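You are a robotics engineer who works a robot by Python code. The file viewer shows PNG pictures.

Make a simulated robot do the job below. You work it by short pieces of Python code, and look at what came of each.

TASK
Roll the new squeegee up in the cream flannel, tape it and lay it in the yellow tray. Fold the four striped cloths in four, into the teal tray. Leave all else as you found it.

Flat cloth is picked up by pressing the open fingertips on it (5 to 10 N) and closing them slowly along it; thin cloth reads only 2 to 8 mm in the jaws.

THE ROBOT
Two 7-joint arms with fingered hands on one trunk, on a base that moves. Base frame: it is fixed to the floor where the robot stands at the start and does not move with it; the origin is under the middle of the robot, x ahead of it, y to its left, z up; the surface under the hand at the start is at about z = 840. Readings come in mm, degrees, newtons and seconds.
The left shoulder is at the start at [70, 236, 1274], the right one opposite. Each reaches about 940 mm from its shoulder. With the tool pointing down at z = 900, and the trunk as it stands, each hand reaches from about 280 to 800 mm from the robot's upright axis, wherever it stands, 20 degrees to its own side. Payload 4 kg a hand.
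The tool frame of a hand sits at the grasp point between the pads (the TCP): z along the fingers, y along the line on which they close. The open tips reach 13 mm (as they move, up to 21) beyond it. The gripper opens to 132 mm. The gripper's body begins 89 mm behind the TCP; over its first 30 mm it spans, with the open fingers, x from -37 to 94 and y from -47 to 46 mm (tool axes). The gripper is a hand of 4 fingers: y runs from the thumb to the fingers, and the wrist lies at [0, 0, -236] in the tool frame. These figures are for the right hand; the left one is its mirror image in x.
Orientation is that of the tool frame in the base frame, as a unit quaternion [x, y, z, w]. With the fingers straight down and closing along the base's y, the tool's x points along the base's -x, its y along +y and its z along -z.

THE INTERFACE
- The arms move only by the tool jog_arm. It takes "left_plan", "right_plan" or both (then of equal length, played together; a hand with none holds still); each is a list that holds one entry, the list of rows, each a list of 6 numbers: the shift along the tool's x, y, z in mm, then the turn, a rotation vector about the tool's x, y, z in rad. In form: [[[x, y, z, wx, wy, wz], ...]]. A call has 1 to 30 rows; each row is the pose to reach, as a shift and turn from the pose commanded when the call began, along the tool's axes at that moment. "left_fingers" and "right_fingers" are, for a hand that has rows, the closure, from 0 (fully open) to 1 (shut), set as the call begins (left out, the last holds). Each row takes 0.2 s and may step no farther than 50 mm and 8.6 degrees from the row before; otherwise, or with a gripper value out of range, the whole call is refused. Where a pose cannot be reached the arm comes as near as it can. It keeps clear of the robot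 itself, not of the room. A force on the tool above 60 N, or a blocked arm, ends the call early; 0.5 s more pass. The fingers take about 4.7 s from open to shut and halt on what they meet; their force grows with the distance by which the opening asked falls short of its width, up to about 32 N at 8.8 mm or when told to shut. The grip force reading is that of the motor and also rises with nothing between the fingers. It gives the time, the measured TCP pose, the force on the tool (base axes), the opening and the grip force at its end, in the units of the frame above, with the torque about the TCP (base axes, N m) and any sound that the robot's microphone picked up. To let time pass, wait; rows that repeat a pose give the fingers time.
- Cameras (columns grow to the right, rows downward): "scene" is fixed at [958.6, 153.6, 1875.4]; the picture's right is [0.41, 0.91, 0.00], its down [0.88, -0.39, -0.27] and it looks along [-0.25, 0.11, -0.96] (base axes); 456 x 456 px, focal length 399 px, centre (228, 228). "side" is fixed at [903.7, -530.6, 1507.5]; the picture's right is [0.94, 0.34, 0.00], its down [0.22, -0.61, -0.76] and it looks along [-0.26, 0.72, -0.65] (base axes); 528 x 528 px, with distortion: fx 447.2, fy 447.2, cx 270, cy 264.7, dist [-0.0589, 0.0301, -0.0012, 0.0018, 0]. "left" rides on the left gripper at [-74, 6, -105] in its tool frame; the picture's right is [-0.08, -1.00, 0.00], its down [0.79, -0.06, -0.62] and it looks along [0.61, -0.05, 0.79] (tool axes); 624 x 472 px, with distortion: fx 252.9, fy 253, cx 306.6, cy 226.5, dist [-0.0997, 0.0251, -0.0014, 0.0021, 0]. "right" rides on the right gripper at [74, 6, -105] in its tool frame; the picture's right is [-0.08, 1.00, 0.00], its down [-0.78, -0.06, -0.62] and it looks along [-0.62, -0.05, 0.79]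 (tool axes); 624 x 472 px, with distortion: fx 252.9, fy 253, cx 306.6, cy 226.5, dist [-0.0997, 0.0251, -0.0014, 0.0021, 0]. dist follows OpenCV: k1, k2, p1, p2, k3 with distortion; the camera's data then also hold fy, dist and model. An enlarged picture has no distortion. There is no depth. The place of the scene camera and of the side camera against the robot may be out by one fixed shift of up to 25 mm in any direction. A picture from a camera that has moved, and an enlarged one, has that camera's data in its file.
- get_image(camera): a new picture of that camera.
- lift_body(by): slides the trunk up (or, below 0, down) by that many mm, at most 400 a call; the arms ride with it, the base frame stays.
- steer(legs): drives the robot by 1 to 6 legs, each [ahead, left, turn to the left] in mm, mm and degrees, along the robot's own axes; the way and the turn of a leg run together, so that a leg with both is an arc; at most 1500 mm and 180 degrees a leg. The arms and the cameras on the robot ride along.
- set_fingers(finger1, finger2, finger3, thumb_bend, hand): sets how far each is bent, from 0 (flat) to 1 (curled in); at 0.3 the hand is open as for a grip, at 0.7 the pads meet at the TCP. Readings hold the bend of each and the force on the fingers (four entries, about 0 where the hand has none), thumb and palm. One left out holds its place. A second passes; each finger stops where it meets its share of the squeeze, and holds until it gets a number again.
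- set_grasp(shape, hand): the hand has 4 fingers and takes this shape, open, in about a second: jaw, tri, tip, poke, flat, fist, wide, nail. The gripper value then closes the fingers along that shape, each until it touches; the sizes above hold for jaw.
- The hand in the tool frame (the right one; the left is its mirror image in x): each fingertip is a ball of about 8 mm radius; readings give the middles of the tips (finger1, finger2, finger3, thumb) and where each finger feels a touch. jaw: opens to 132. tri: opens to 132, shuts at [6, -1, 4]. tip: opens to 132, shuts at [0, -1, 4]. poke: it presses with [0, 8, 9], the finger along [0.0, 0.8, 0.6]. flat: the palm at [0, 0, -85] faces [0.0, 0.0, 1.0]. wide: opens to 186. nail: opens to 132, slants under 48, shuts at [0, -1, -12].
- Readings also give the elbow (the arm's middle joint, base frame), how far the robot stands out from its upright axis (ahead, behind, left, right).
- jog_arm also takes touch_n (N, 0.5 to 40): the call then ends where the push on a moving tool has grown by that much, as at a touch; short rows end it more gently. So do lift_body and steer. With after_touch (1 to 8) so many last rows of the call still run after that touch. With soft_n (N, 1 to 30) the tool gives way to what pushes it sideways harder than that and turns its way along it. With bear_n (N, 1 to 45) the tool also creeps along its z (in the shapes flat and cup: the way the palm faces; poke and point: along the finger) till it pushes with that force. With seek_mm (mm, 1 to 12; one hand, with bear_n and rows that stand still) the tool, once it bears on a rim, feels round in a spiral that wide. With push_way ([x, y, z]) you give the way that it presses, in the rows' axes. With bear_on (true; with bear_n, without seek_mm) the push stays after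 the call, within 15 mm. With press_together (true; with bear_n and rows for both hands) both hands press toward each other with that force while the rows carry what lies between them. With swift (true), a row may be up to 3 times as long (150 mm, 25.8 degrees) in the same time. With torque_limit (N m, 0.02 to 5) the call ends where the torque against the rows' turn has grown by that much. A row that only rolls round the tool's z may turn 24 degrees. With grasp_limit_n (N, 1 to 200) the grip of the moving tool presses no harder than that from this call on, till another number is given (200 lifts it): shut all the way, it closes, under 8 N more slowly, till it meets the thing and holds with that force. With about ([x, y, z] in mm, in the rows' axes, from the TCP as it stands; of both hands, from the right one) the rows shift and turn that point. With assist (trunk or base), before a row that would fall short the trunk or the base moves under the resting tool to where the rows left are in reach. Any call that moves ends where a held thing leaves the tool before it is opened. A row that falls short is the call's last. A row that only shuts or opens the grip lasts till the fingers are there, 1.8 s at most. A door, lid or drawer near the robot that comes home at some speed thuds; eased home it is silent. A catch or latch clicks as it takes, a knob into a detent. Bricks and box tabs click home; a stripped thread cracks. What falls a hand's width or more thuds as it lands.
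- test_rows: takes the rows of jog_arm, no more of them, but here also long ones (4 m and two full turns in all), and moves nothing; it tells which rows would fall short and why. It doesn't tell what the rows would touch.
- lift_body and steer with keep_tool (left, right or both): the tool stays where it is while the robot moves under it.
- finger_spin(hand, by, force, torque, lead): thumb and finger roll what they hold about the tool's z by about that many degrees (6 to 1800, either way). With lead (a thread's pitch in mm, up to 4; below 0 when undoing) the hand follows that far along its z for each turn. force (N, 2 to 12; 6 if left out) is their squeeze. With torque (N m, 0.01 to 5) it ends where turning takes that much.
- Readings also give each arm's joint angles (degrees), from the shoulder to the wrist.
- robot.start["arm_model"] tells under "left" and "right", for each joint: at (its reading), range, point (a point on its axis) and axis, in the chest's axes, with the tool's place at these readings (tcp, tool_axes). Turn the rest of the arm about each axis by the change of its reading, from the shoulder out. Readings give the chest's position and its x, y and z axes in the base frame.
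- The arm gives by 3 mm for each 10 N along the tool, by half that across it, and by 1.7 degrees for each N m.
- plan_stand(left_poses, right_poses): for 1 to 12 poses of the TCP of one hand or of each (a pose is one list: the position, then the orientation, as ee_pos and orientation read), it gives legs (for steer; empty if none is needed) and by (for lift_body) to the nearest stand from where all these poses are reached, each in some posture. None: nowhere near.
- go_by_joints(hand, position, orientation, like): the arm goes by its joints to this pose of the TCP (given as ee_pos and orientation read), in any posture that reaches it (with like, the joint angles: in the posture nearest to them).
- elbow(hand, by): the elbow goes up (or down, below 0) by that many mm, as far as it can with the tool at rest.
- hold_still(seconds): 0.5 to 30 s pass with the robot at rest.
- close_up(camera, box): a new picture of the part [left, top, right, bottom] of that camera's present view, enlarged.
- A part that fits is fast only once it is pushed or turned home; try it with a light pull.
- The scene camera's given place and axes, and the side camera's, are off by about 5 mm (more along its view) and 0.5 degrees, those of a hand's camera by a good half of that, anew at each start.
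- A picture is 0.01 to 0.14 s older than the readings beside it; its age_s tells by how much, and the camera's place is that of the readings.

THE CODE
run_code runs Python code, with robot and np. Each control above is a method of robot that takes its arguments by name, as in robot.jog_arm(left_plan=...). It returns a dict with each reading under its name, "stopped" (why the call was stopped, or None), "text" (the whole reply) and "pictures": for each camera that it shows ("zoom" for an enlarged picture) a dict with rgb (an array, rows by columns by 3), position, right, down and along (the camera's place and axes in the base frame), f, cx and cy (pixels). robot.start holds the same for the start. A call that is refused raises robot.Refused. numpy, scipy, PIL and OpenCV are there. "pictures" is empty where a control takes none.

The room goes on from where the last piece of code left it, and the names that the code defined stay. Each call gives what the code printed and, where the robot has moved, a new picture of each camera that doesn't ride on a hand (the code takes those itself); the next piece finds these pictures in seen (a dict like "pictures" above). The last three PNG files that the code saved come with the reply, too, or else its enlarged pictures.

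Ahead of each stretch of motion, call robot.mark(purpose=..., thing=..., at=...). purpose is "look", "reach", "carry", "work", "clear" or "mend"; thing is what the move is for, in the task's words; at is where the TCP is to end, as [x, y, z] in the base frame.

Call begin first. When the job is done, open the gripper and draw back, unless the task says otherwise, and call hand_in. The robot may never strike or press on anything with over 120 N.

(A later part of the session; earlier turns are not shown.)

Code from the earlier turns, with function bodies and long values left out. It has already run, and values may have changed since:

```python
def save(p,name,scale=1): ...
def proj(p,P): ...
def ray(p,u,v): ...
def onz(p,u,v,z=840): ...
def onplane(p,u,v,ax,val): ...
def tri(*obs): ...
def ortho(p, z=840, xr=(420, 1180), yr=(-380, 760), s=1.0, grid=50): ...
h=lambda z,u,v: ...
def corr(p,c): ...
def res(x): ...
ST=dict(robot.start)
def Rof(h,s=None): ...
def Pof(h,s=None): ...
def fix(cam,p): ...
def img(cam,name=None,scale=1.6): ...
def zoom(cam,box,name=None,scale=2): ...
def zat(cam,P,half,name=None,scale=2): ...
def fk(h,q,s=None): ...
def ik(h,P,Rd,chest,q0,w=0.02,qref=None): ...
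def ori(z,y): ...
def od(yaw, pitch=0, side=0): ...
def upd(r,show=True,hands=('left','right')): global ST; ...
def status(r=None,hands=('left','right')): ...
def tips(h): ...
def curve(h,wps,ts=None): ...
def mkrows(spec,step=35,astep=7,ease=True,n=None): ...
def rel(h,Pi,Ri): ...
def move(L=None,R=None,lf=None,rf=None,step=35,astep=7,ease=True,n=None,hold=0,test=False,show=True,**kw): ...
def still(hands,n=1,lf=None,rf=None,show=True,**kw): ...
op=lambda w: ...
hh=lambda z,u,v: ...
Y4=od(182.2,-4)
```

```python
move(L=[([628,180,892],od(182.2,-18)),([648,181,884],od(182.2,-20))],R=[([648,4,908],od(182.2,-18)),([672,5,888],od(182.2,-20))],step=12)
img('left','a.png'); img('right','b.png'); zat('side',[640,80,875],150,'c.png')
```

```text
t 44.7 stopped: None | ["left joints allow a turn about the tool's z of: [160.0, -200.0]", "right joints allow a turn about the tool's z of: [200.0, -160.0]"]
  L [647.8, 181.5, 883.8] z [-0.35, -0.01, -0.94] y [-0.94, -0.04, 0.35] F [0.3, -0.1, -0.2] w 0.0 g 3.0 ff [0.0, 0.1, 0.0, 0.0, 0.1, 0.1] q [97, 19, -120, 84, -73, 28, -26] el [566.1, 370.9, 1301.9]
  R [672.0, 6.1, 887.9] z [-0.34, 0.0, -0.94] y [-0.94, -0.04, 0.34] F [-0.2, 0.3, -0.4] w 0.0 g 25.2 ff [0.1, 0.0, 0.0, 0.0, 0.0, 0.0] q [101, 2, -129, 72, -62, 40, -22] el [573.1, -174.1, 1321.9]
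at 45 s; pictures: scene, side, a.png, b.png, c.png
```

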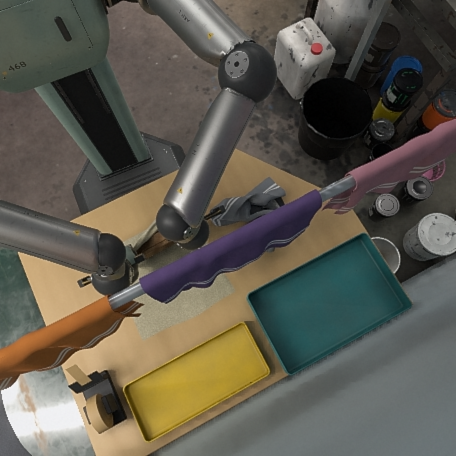

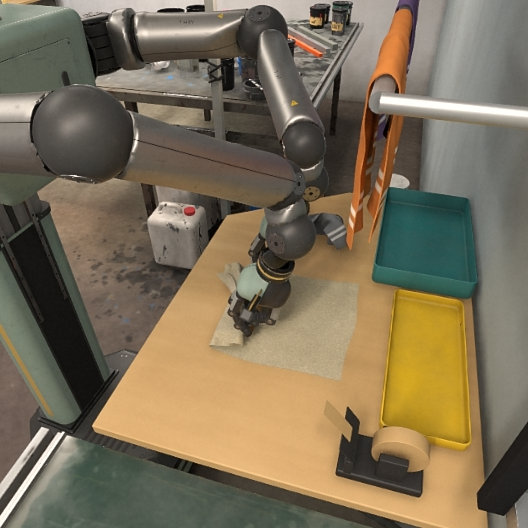

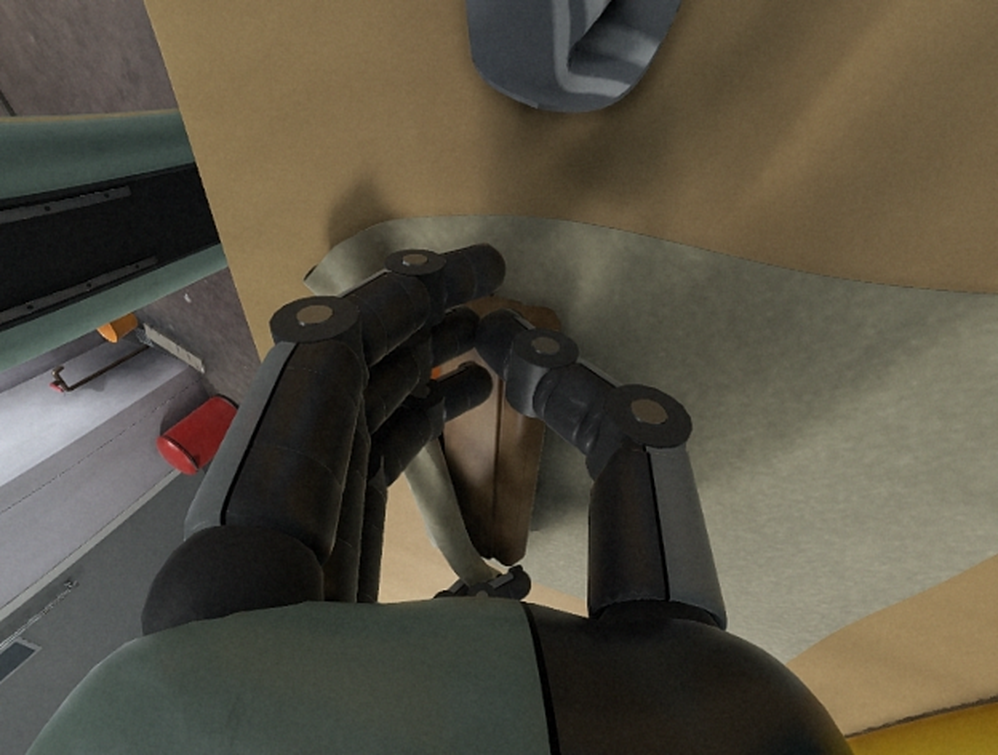

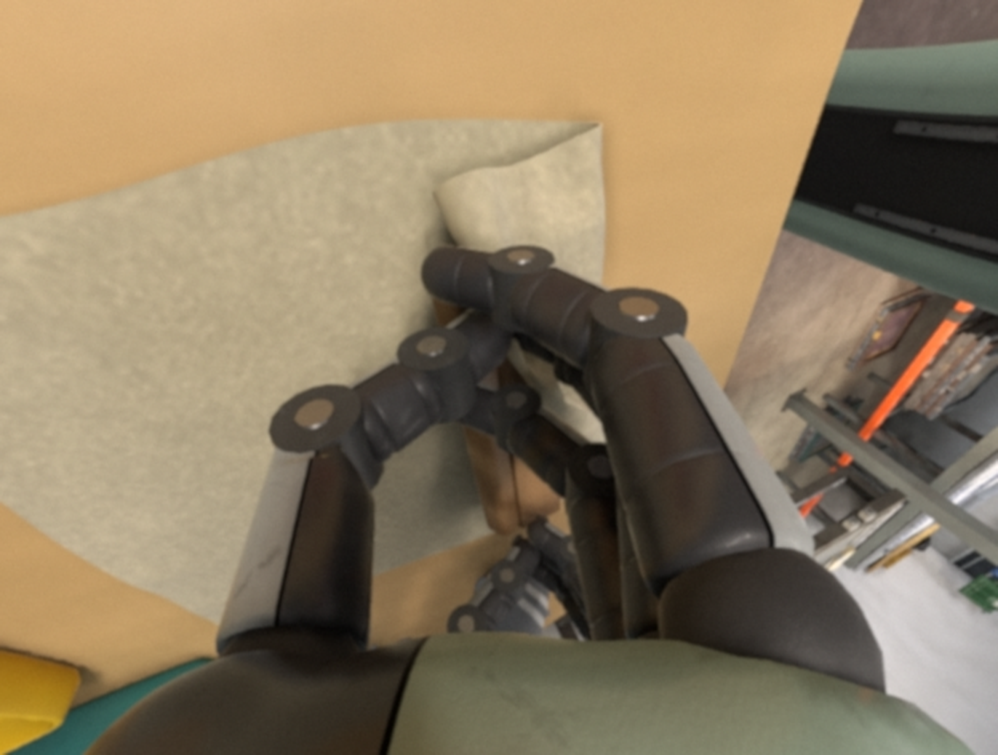

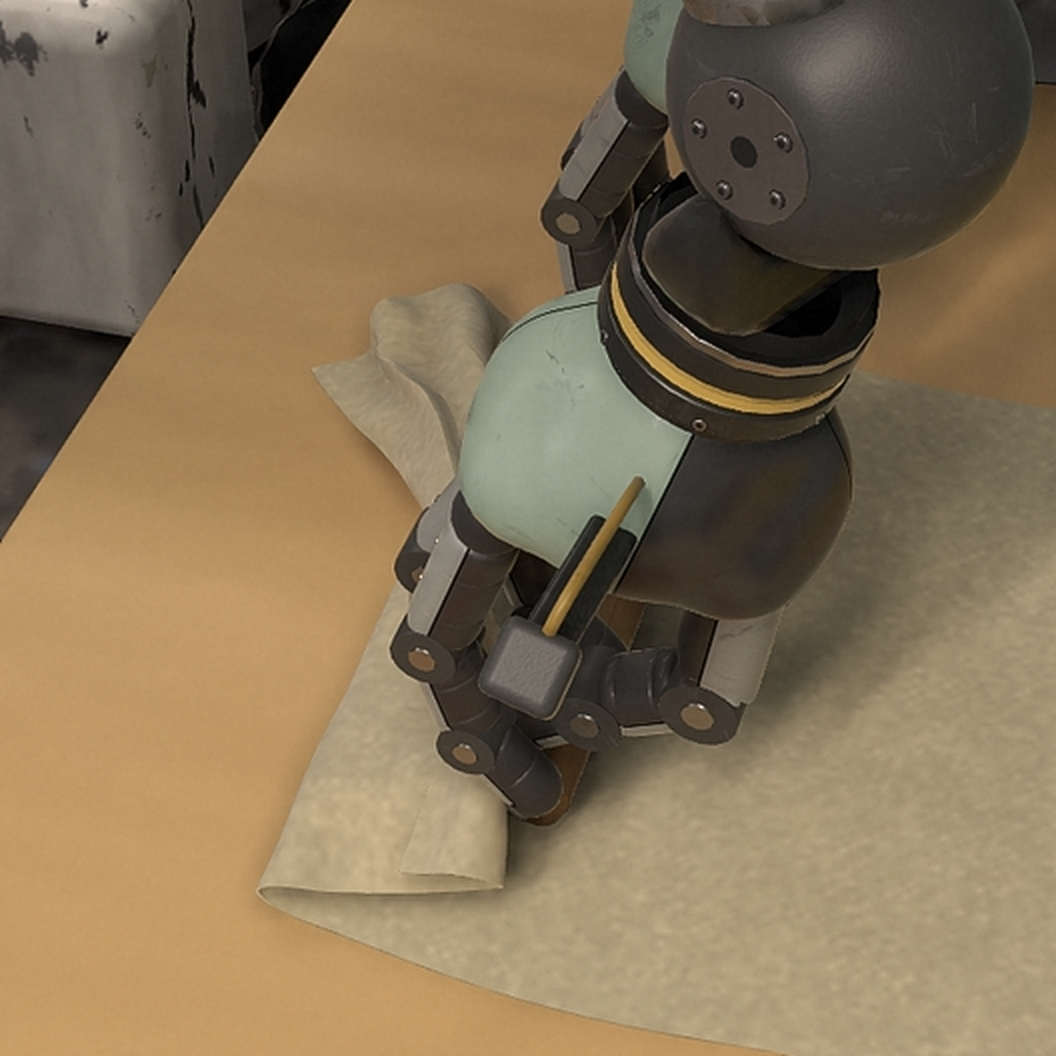

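```python
robot.mark(purpose='mend',thing='the cream flannel',at=[560,170,856])
move(L=[([615,181,900],od(182.2,-12)),([560,178,900],Y4)],lf=op(30),step=25,show=False)
upd(robot.set_grasp(shape='tip',hand='left'),hands=['left']); print(ST['left_fingertips'])
b1=img('left','a.png'); b2=zat('side',[570,150,860],100,'b.png'); b3=zat('scene',[570,150,860],120,'c.png')
```

```text
t 47.1 stopped: None | []
  L [559.8, 178.2, 900.4] z [-0.07, 0.0, -1.0] y [-1.0, -0.04, 0.07] F [0.2, 0.1, 0.2] w 132.1 g 0.1 ff [0.0, 0.0, 0.1, 0.0, 0.0, 0.0] q [101, 31, -115, 122, -68, 2, 1] el [540.1, 436.1, 1321.0]
[[-23.2, 98.8, -9.3], [-0.3, 72.4, 5.7], [23.1, 94.0, -6.0], [0.0, -73.1, 5.0]]
at 47 s; pictures: scene, side, a.png, b.png, c.png
```

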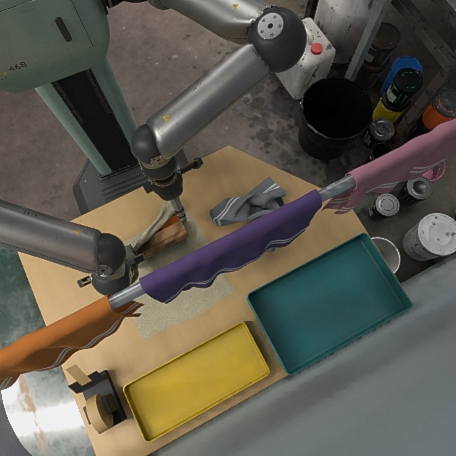

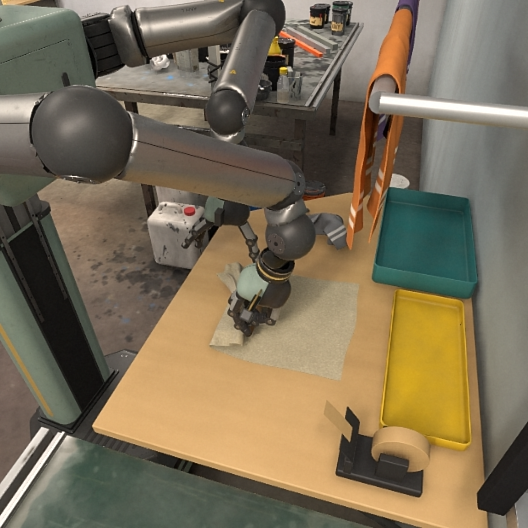

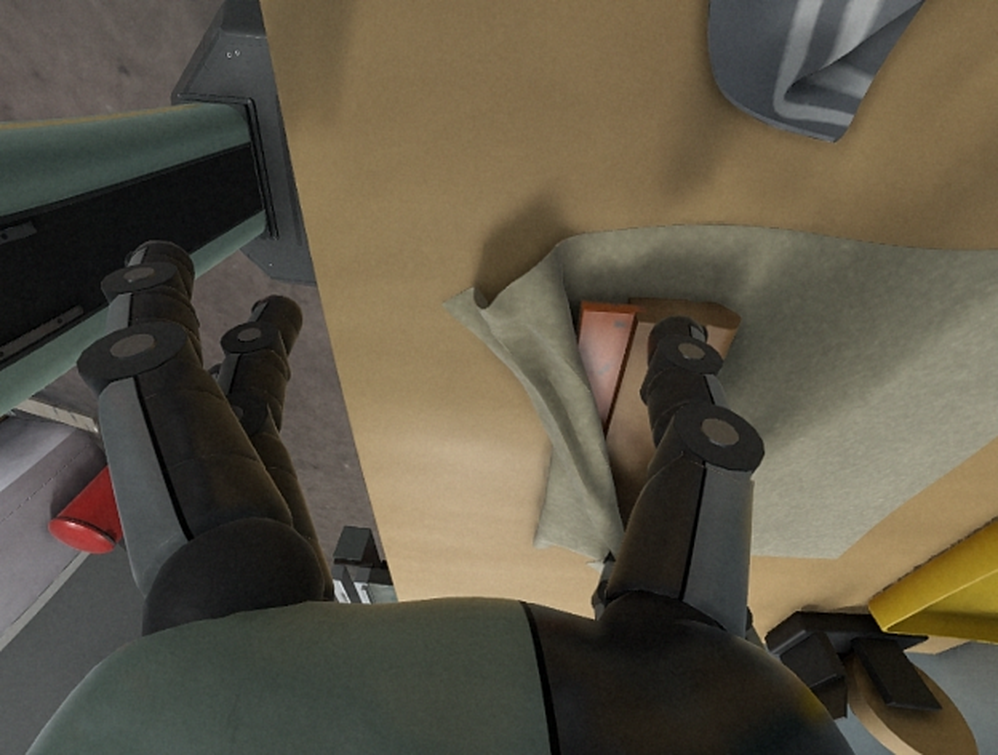

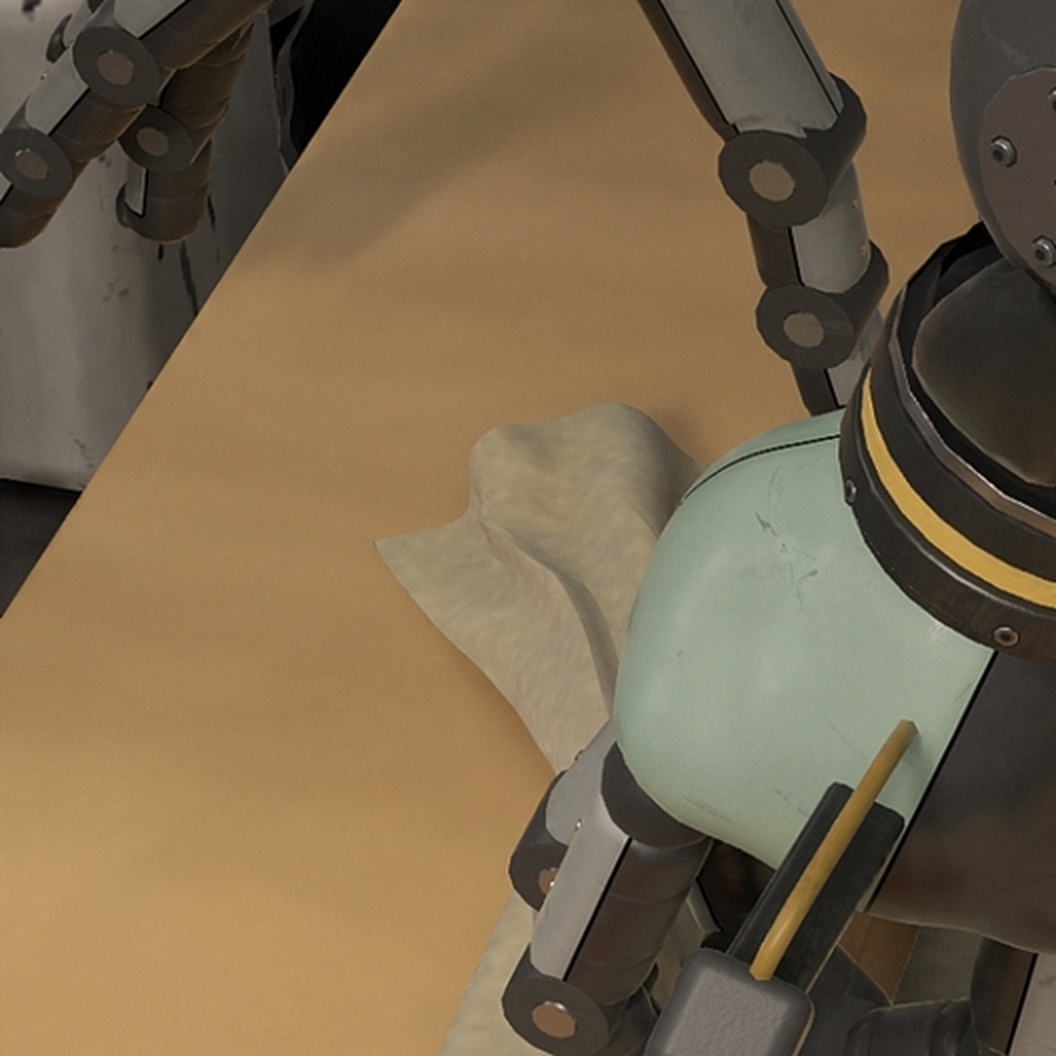

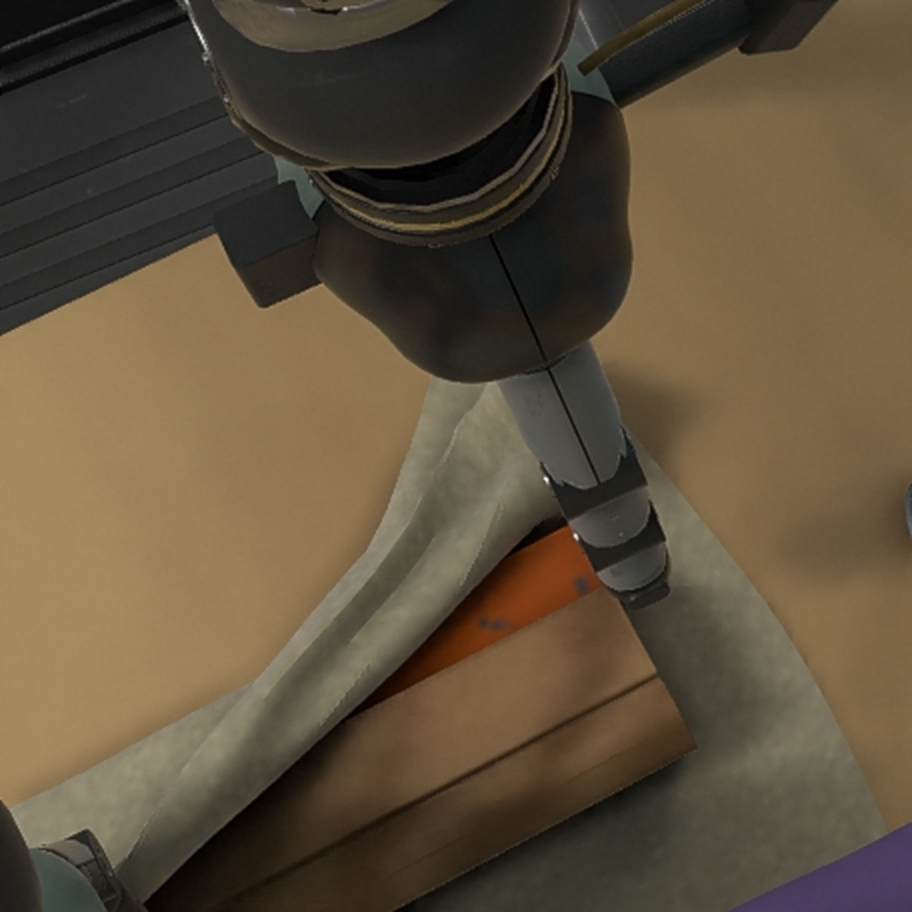

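```python
g=lambda z,u,v:(z,u/1.6,v/1.6)
print('corner',tri(g(b1,443,301),hh(b2,374,543)))
print('ridge',tri(g(b1,478,290),hh(b2,478,440)),tri(g(b1,555,250),hh(b2,620,403)))
print([onz(*g(b1,u,v),841).round() for u,v in[(470,330),(500,358),(525,392)]])
Yl=od(210,-2)
move(L=[([555,161,884],Yl)],lf=op(26),n=14,hold=4,show=False)
print(ST['left_gripper_width'],ST['left_fingertips'])
move(L=[([553,158,858],Yl)],step=10,show=False)
still(['left'],n=4,bear_n=6)
print(tips('left').round(1)); zoom('left',[200,100,420,320],'a.png'); zat('side',[560,160,860],70,'b.png')
```

```text
corner (array([535.1, 154.5, 842.3]), [1.6, 1.6])
ridge (array([551.2, 171.5, 859.4]), [2.1, 2.1]) (array([575.8, 191.6, 860.3]), [5.3, 5.3])
[array([550., 140., 841.]), array([567., 125., 841.]), array([584., 104., 841.])]
26.0 [[-22.2, 101.9, -12.5], [0.3, 21.1, 5.0], [23.5, 100.6, -9.8], [-0.3, -22.9, 3.0]]
t 53.5 stopped: None | ["left joints allow a turn about the tool's z of: [210.0, -140.0]"]
  L [553.6, 158.1, 856.2] z [-0.03, 0.0, -1.0] y [-0.86, -0.5, 0.02] F [0.4, 0.8, 6.8] w 26.2 g 0.0 ff [0.0, 0.0, 0.0, 0.0, 1.3, 0.1] q [94, 27, -116, 119, -67, -7, 30] el [553.0, 415.3, 1284.0]
[[454.7 126.2 871.2]
 [535.4 147.3 851.6]
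 [478.6  87.3 867.7]
 [572.9 169.3 852.3]]
at 55 s; pictures: scene, side, a.png, b.png
```

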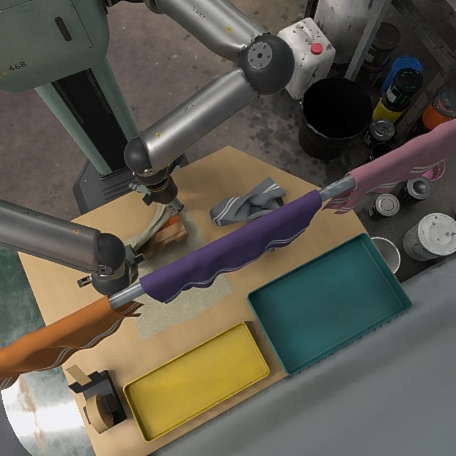

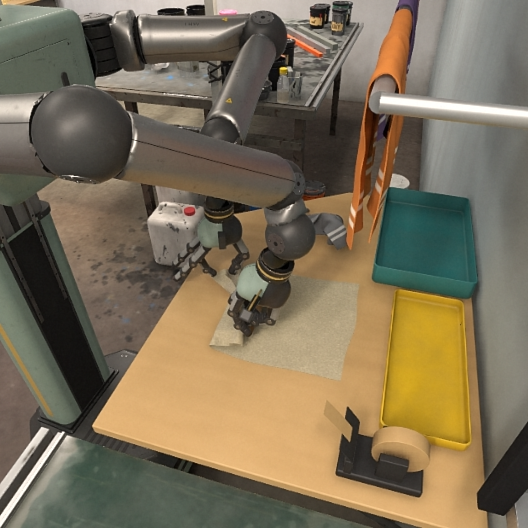

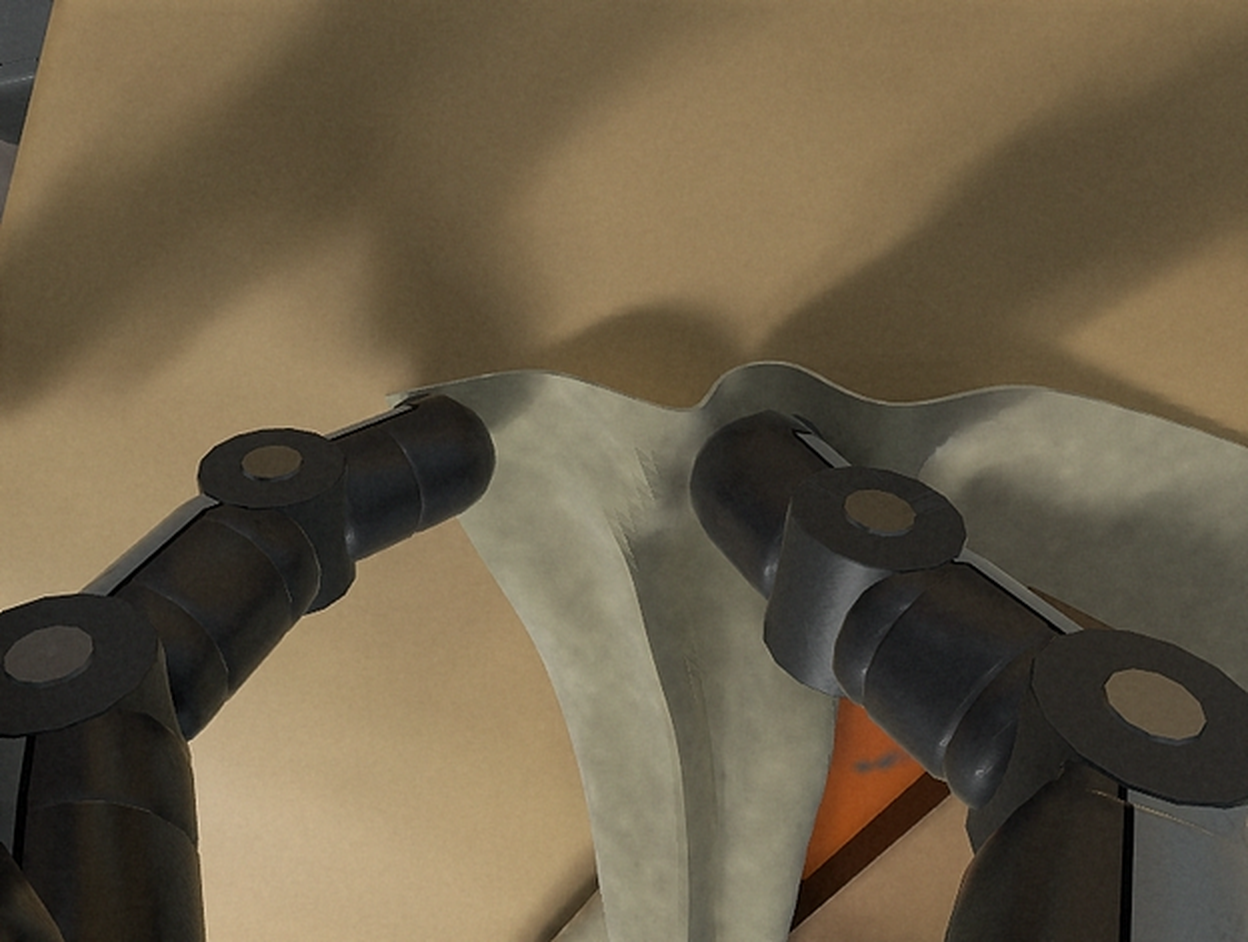

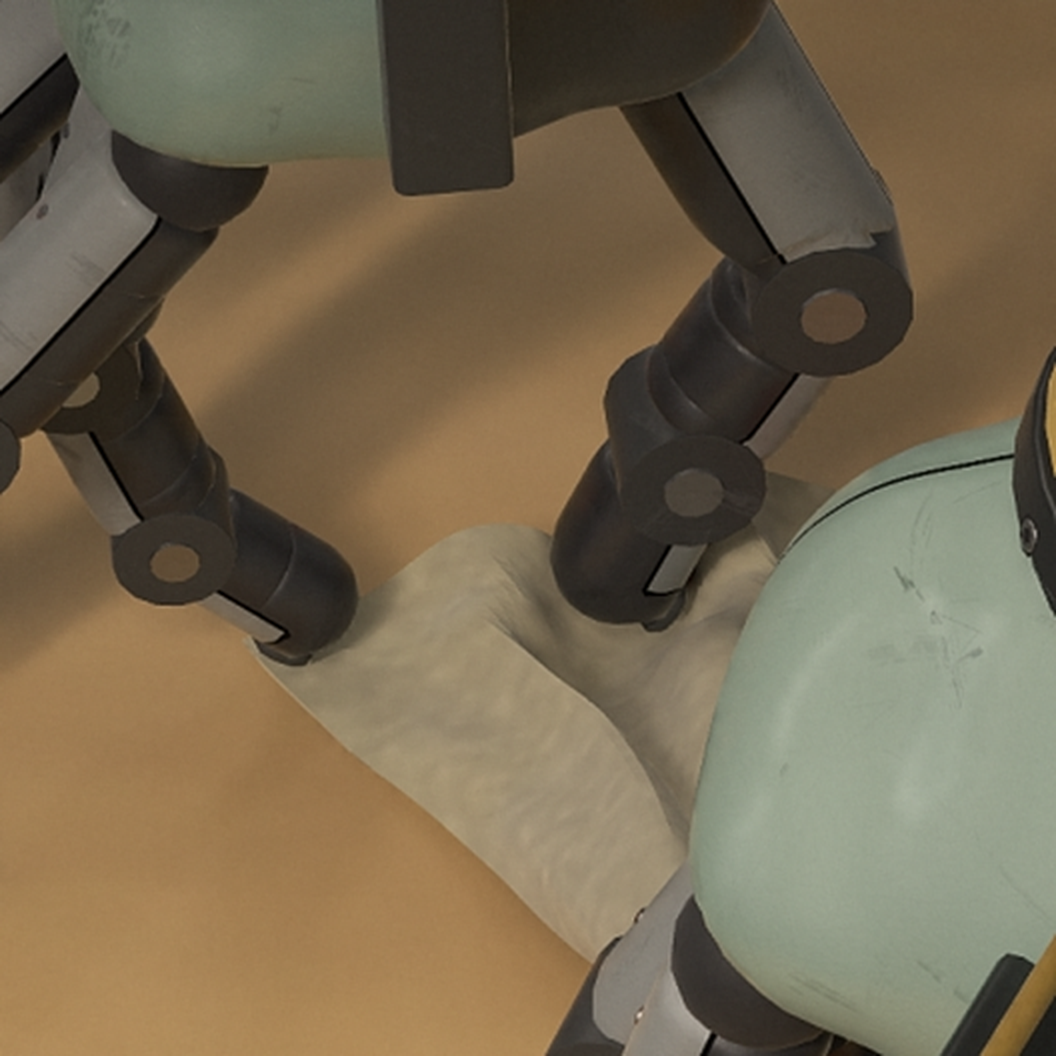

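```python
still(['left'],n=8,lf=1,bear_n=6,grasp_limit_n=15)
print(ST['left_fingertips'],ST.get('left_touch'))
zoom('left',[230,130,390,290],'a.png'); zat('side',[555,160,860],60,'b.png')
```

```text
t 62.7 stopped: None | ["left joints allow a turn about the tool's z of: [210.0, -140.0]"]
  L [553.7, 157.8, 857.0] z [-0.03, 0.0, -1.0] y [-0.86, -0.5, 0.03] F [0.3, 0.5, 5.9] w 0.0 g 14.8 ff [0.0, 0.0, 0.0, 0.0, 0.0, 0.1] q [94, 27, -116, 119, -67, -6, 30] el [551.9, 416.0, 1284.0]
[[-23.3, 77.4, 4.3], [-0.4, 7.6, 6.6], [23.0, 78.0, 3.5], [0.5, -8.8, 4.0]] [None, None, None, [5.8, -25.2, 14.0]]
at 63 s; pictures: scene, side, a.png, b.png
```

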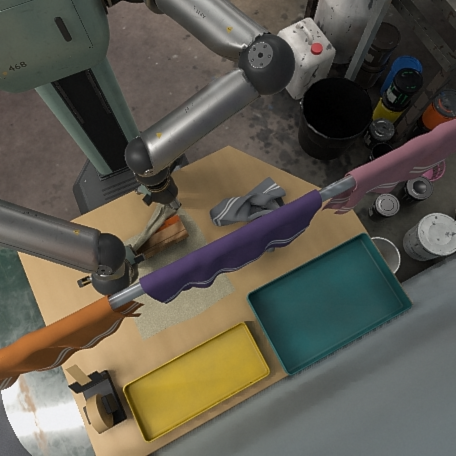

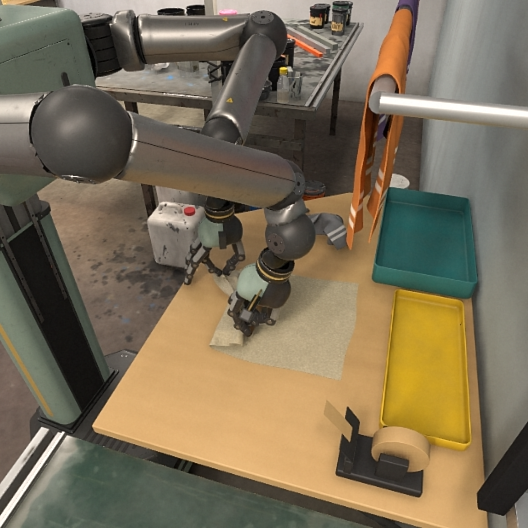

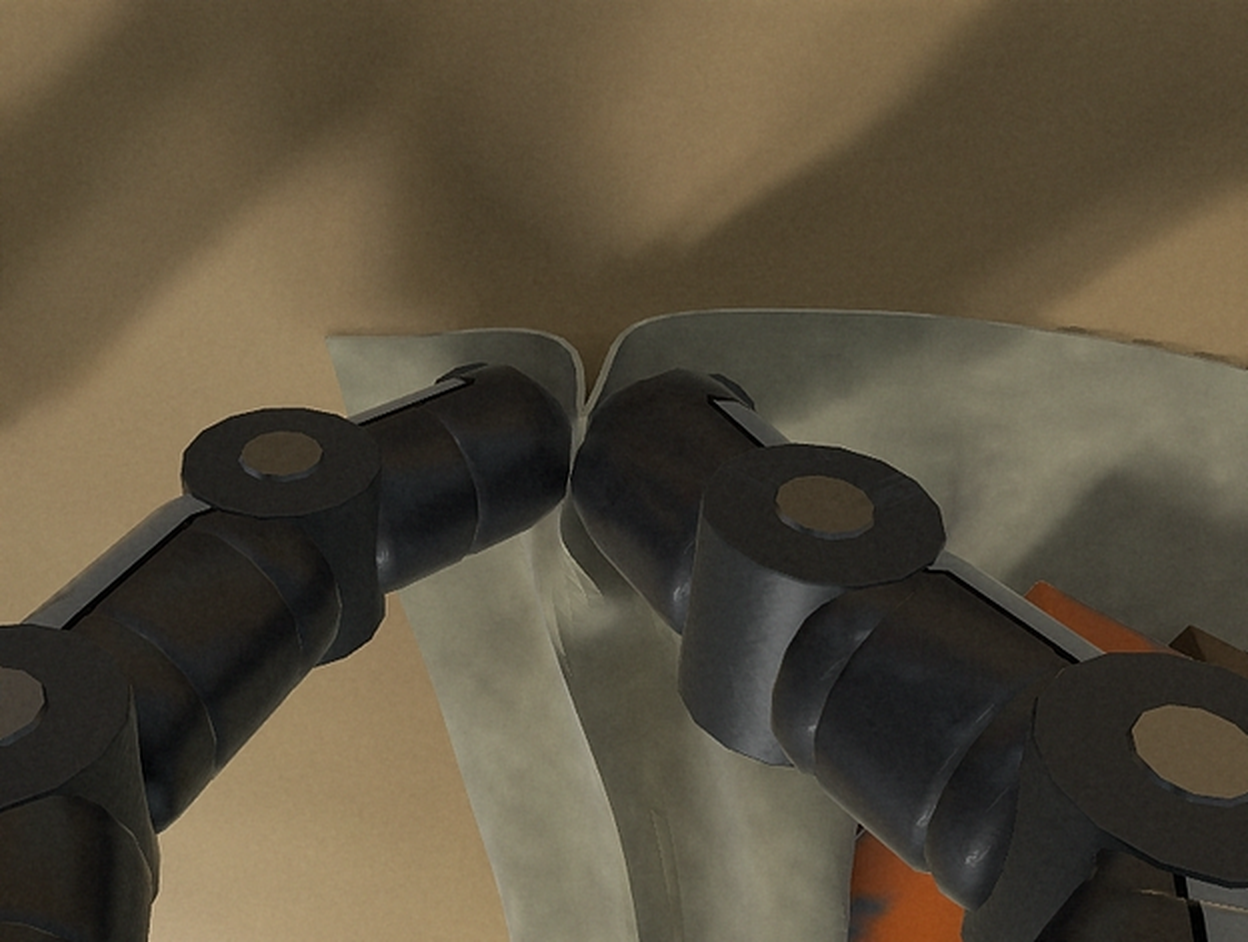

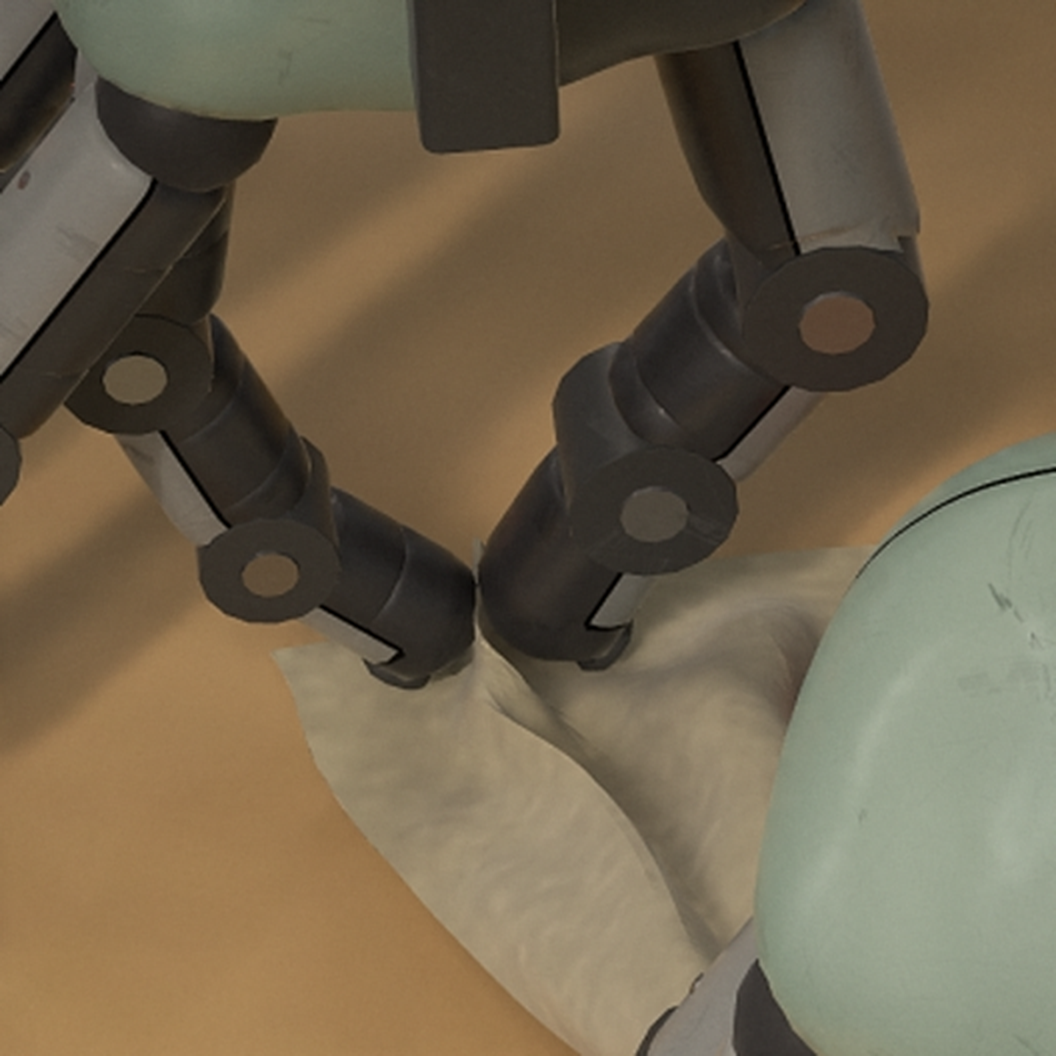

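```python
robot.mark(purpose='work',thing='the cream flannel',at=[665,198,885])
move(L=[([557,161,874],od(208,-2)),([580,177,902],od(198,-5)),([615,190,912],od(188,-10))],step=14)
print(ST['left_fingertips'])
zoom('left',[180,100,440,340],'a.png'); zat('side',[610,160,870],110,'b.png'); zat('scene',[620,130,860],130,'c.png')
```

```text
t 64.9 stopped: None | ["left joints allow a turn about the tool's z of: [170.0, -180.0]"]
  L [614.6, 190.2, 910.4] z [-0.18, -0.0, -0.98] y [-0.97, -0.14, 0.18] F [0.0, -0.2, 0.0] w 0.0 g 15.1 ff [0.0, 0.0, 0.0, 0.0, 0.0, 0.1] q [101, 29, -115, 106, -71, 14, -7] el [543.0, 427.9, 1323.1]
[[-22.7, 77.1, 4.1], [-0.4, 7.6, 6.6], [23.1, 77.3, 4.8], [0.5, -8.8, 4.0]]
at 65 s; pictures: scene, side, a.png, b.png, c.png
```

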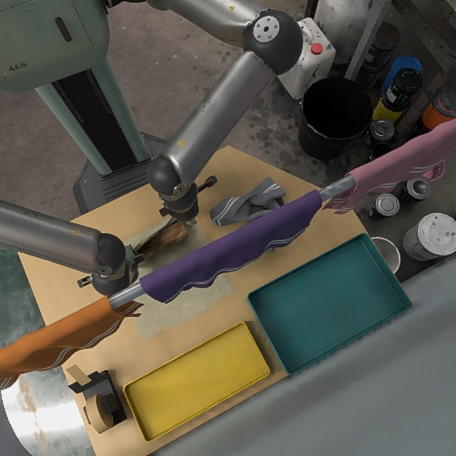

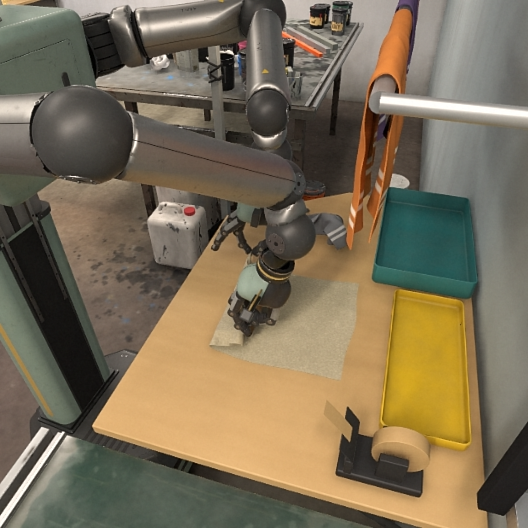

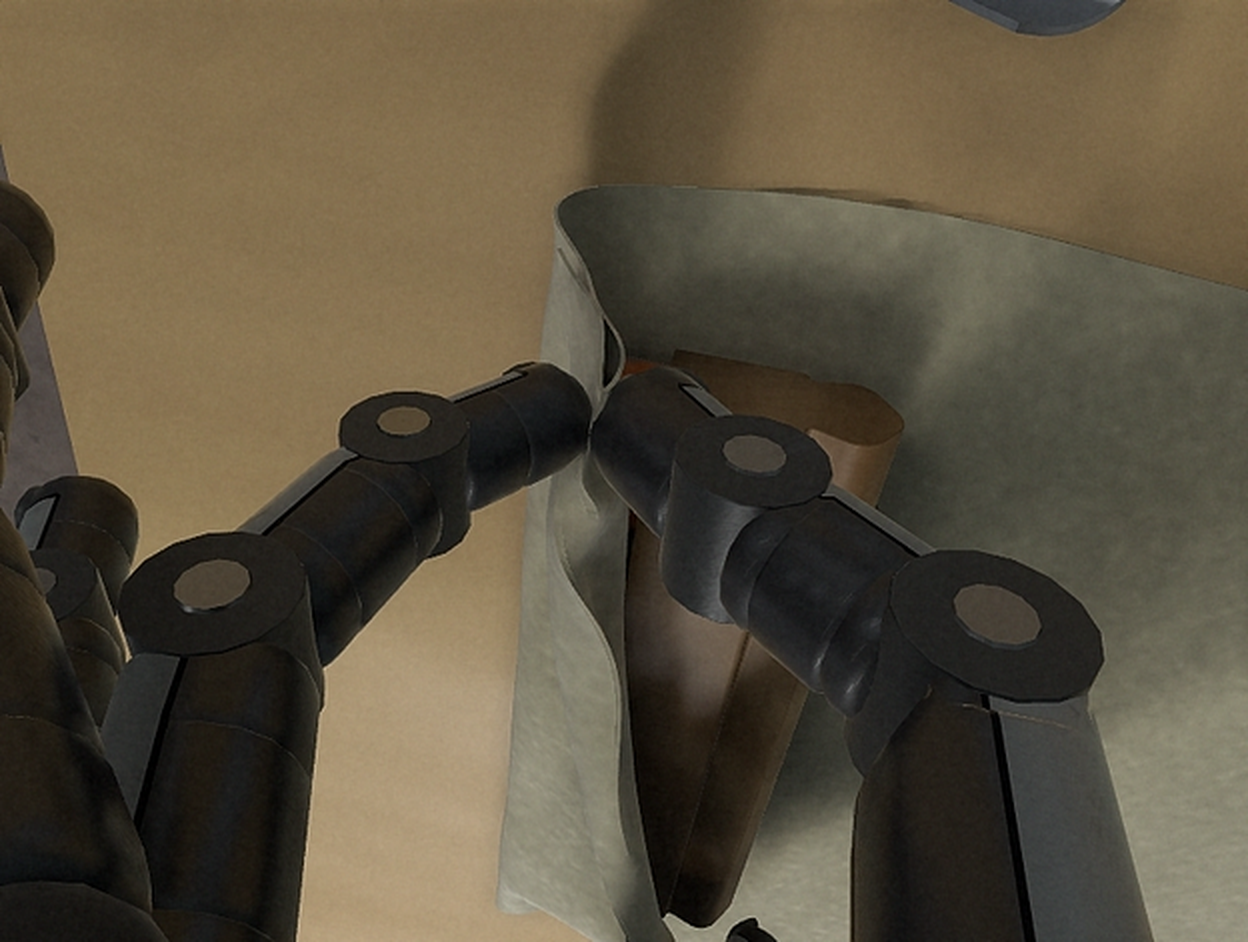

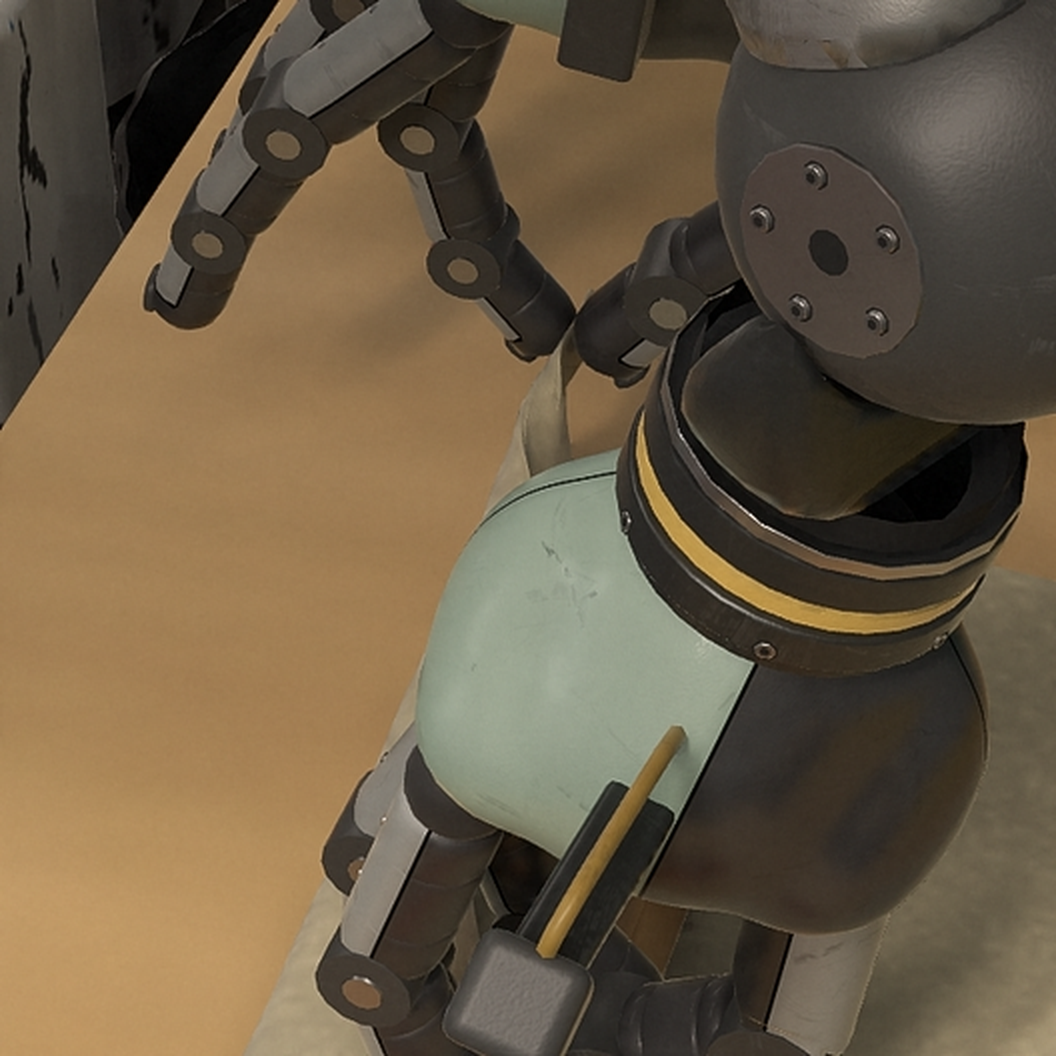

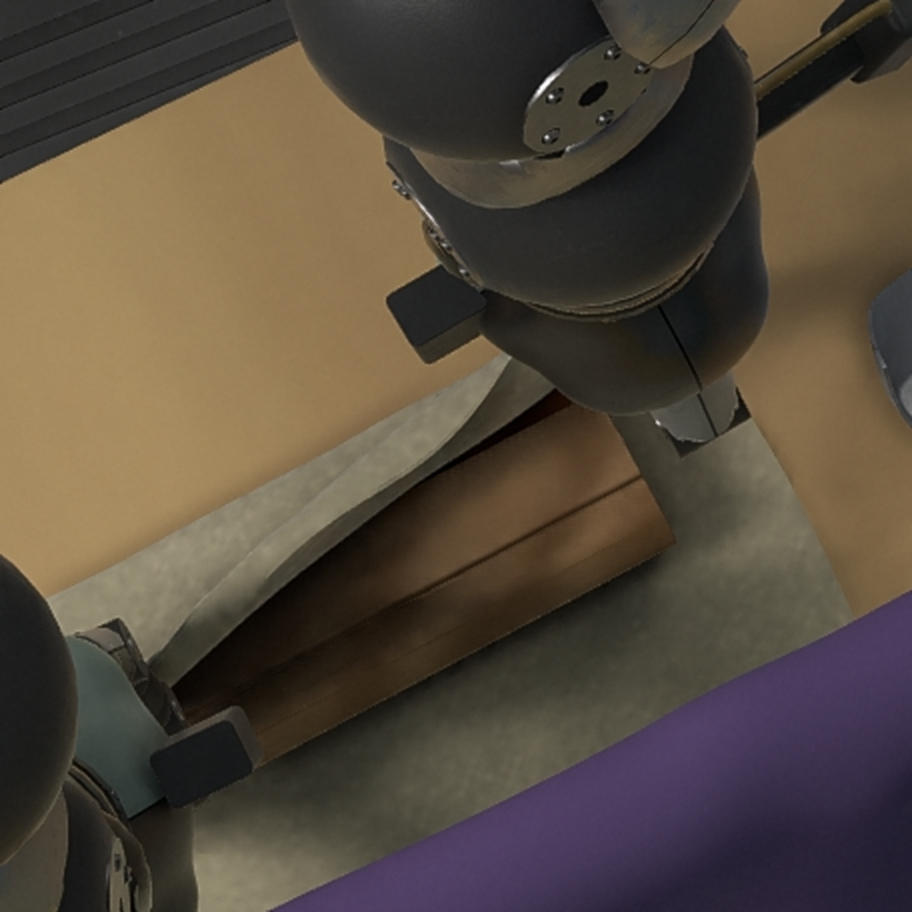

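```python
move(L=[([645,196,903],od(184,-13)),([666,198,880],od(182.2,-15))],step=12)
zoom('left',[150,80,470,380],'a.png'); zoom('right',[150,60,470,380],'b.png'); zat('scene',[640,100,860],150,'c.png')
```

```text
t 66.6 stopped: None | ["left joints allow a turn about the tool's z of: [160.0, -200.0]"]
  L [666.4, 197.7, 879.2] z [-0.26, 0.0, -0.97] y [-0.97, -0.03, 0.26] F [0.1, -0.3, 0.3] w 0.0 g 15.1 ff [0.1, 0.0, 0.1, 0.0, 0.0, 0.1] q [98, 22, -120, 86, -70, 23, -25] el [561.1, 385.9, 1306.8]
at 67 s; pictures: scene, side, a.png, b.png, c.png
```

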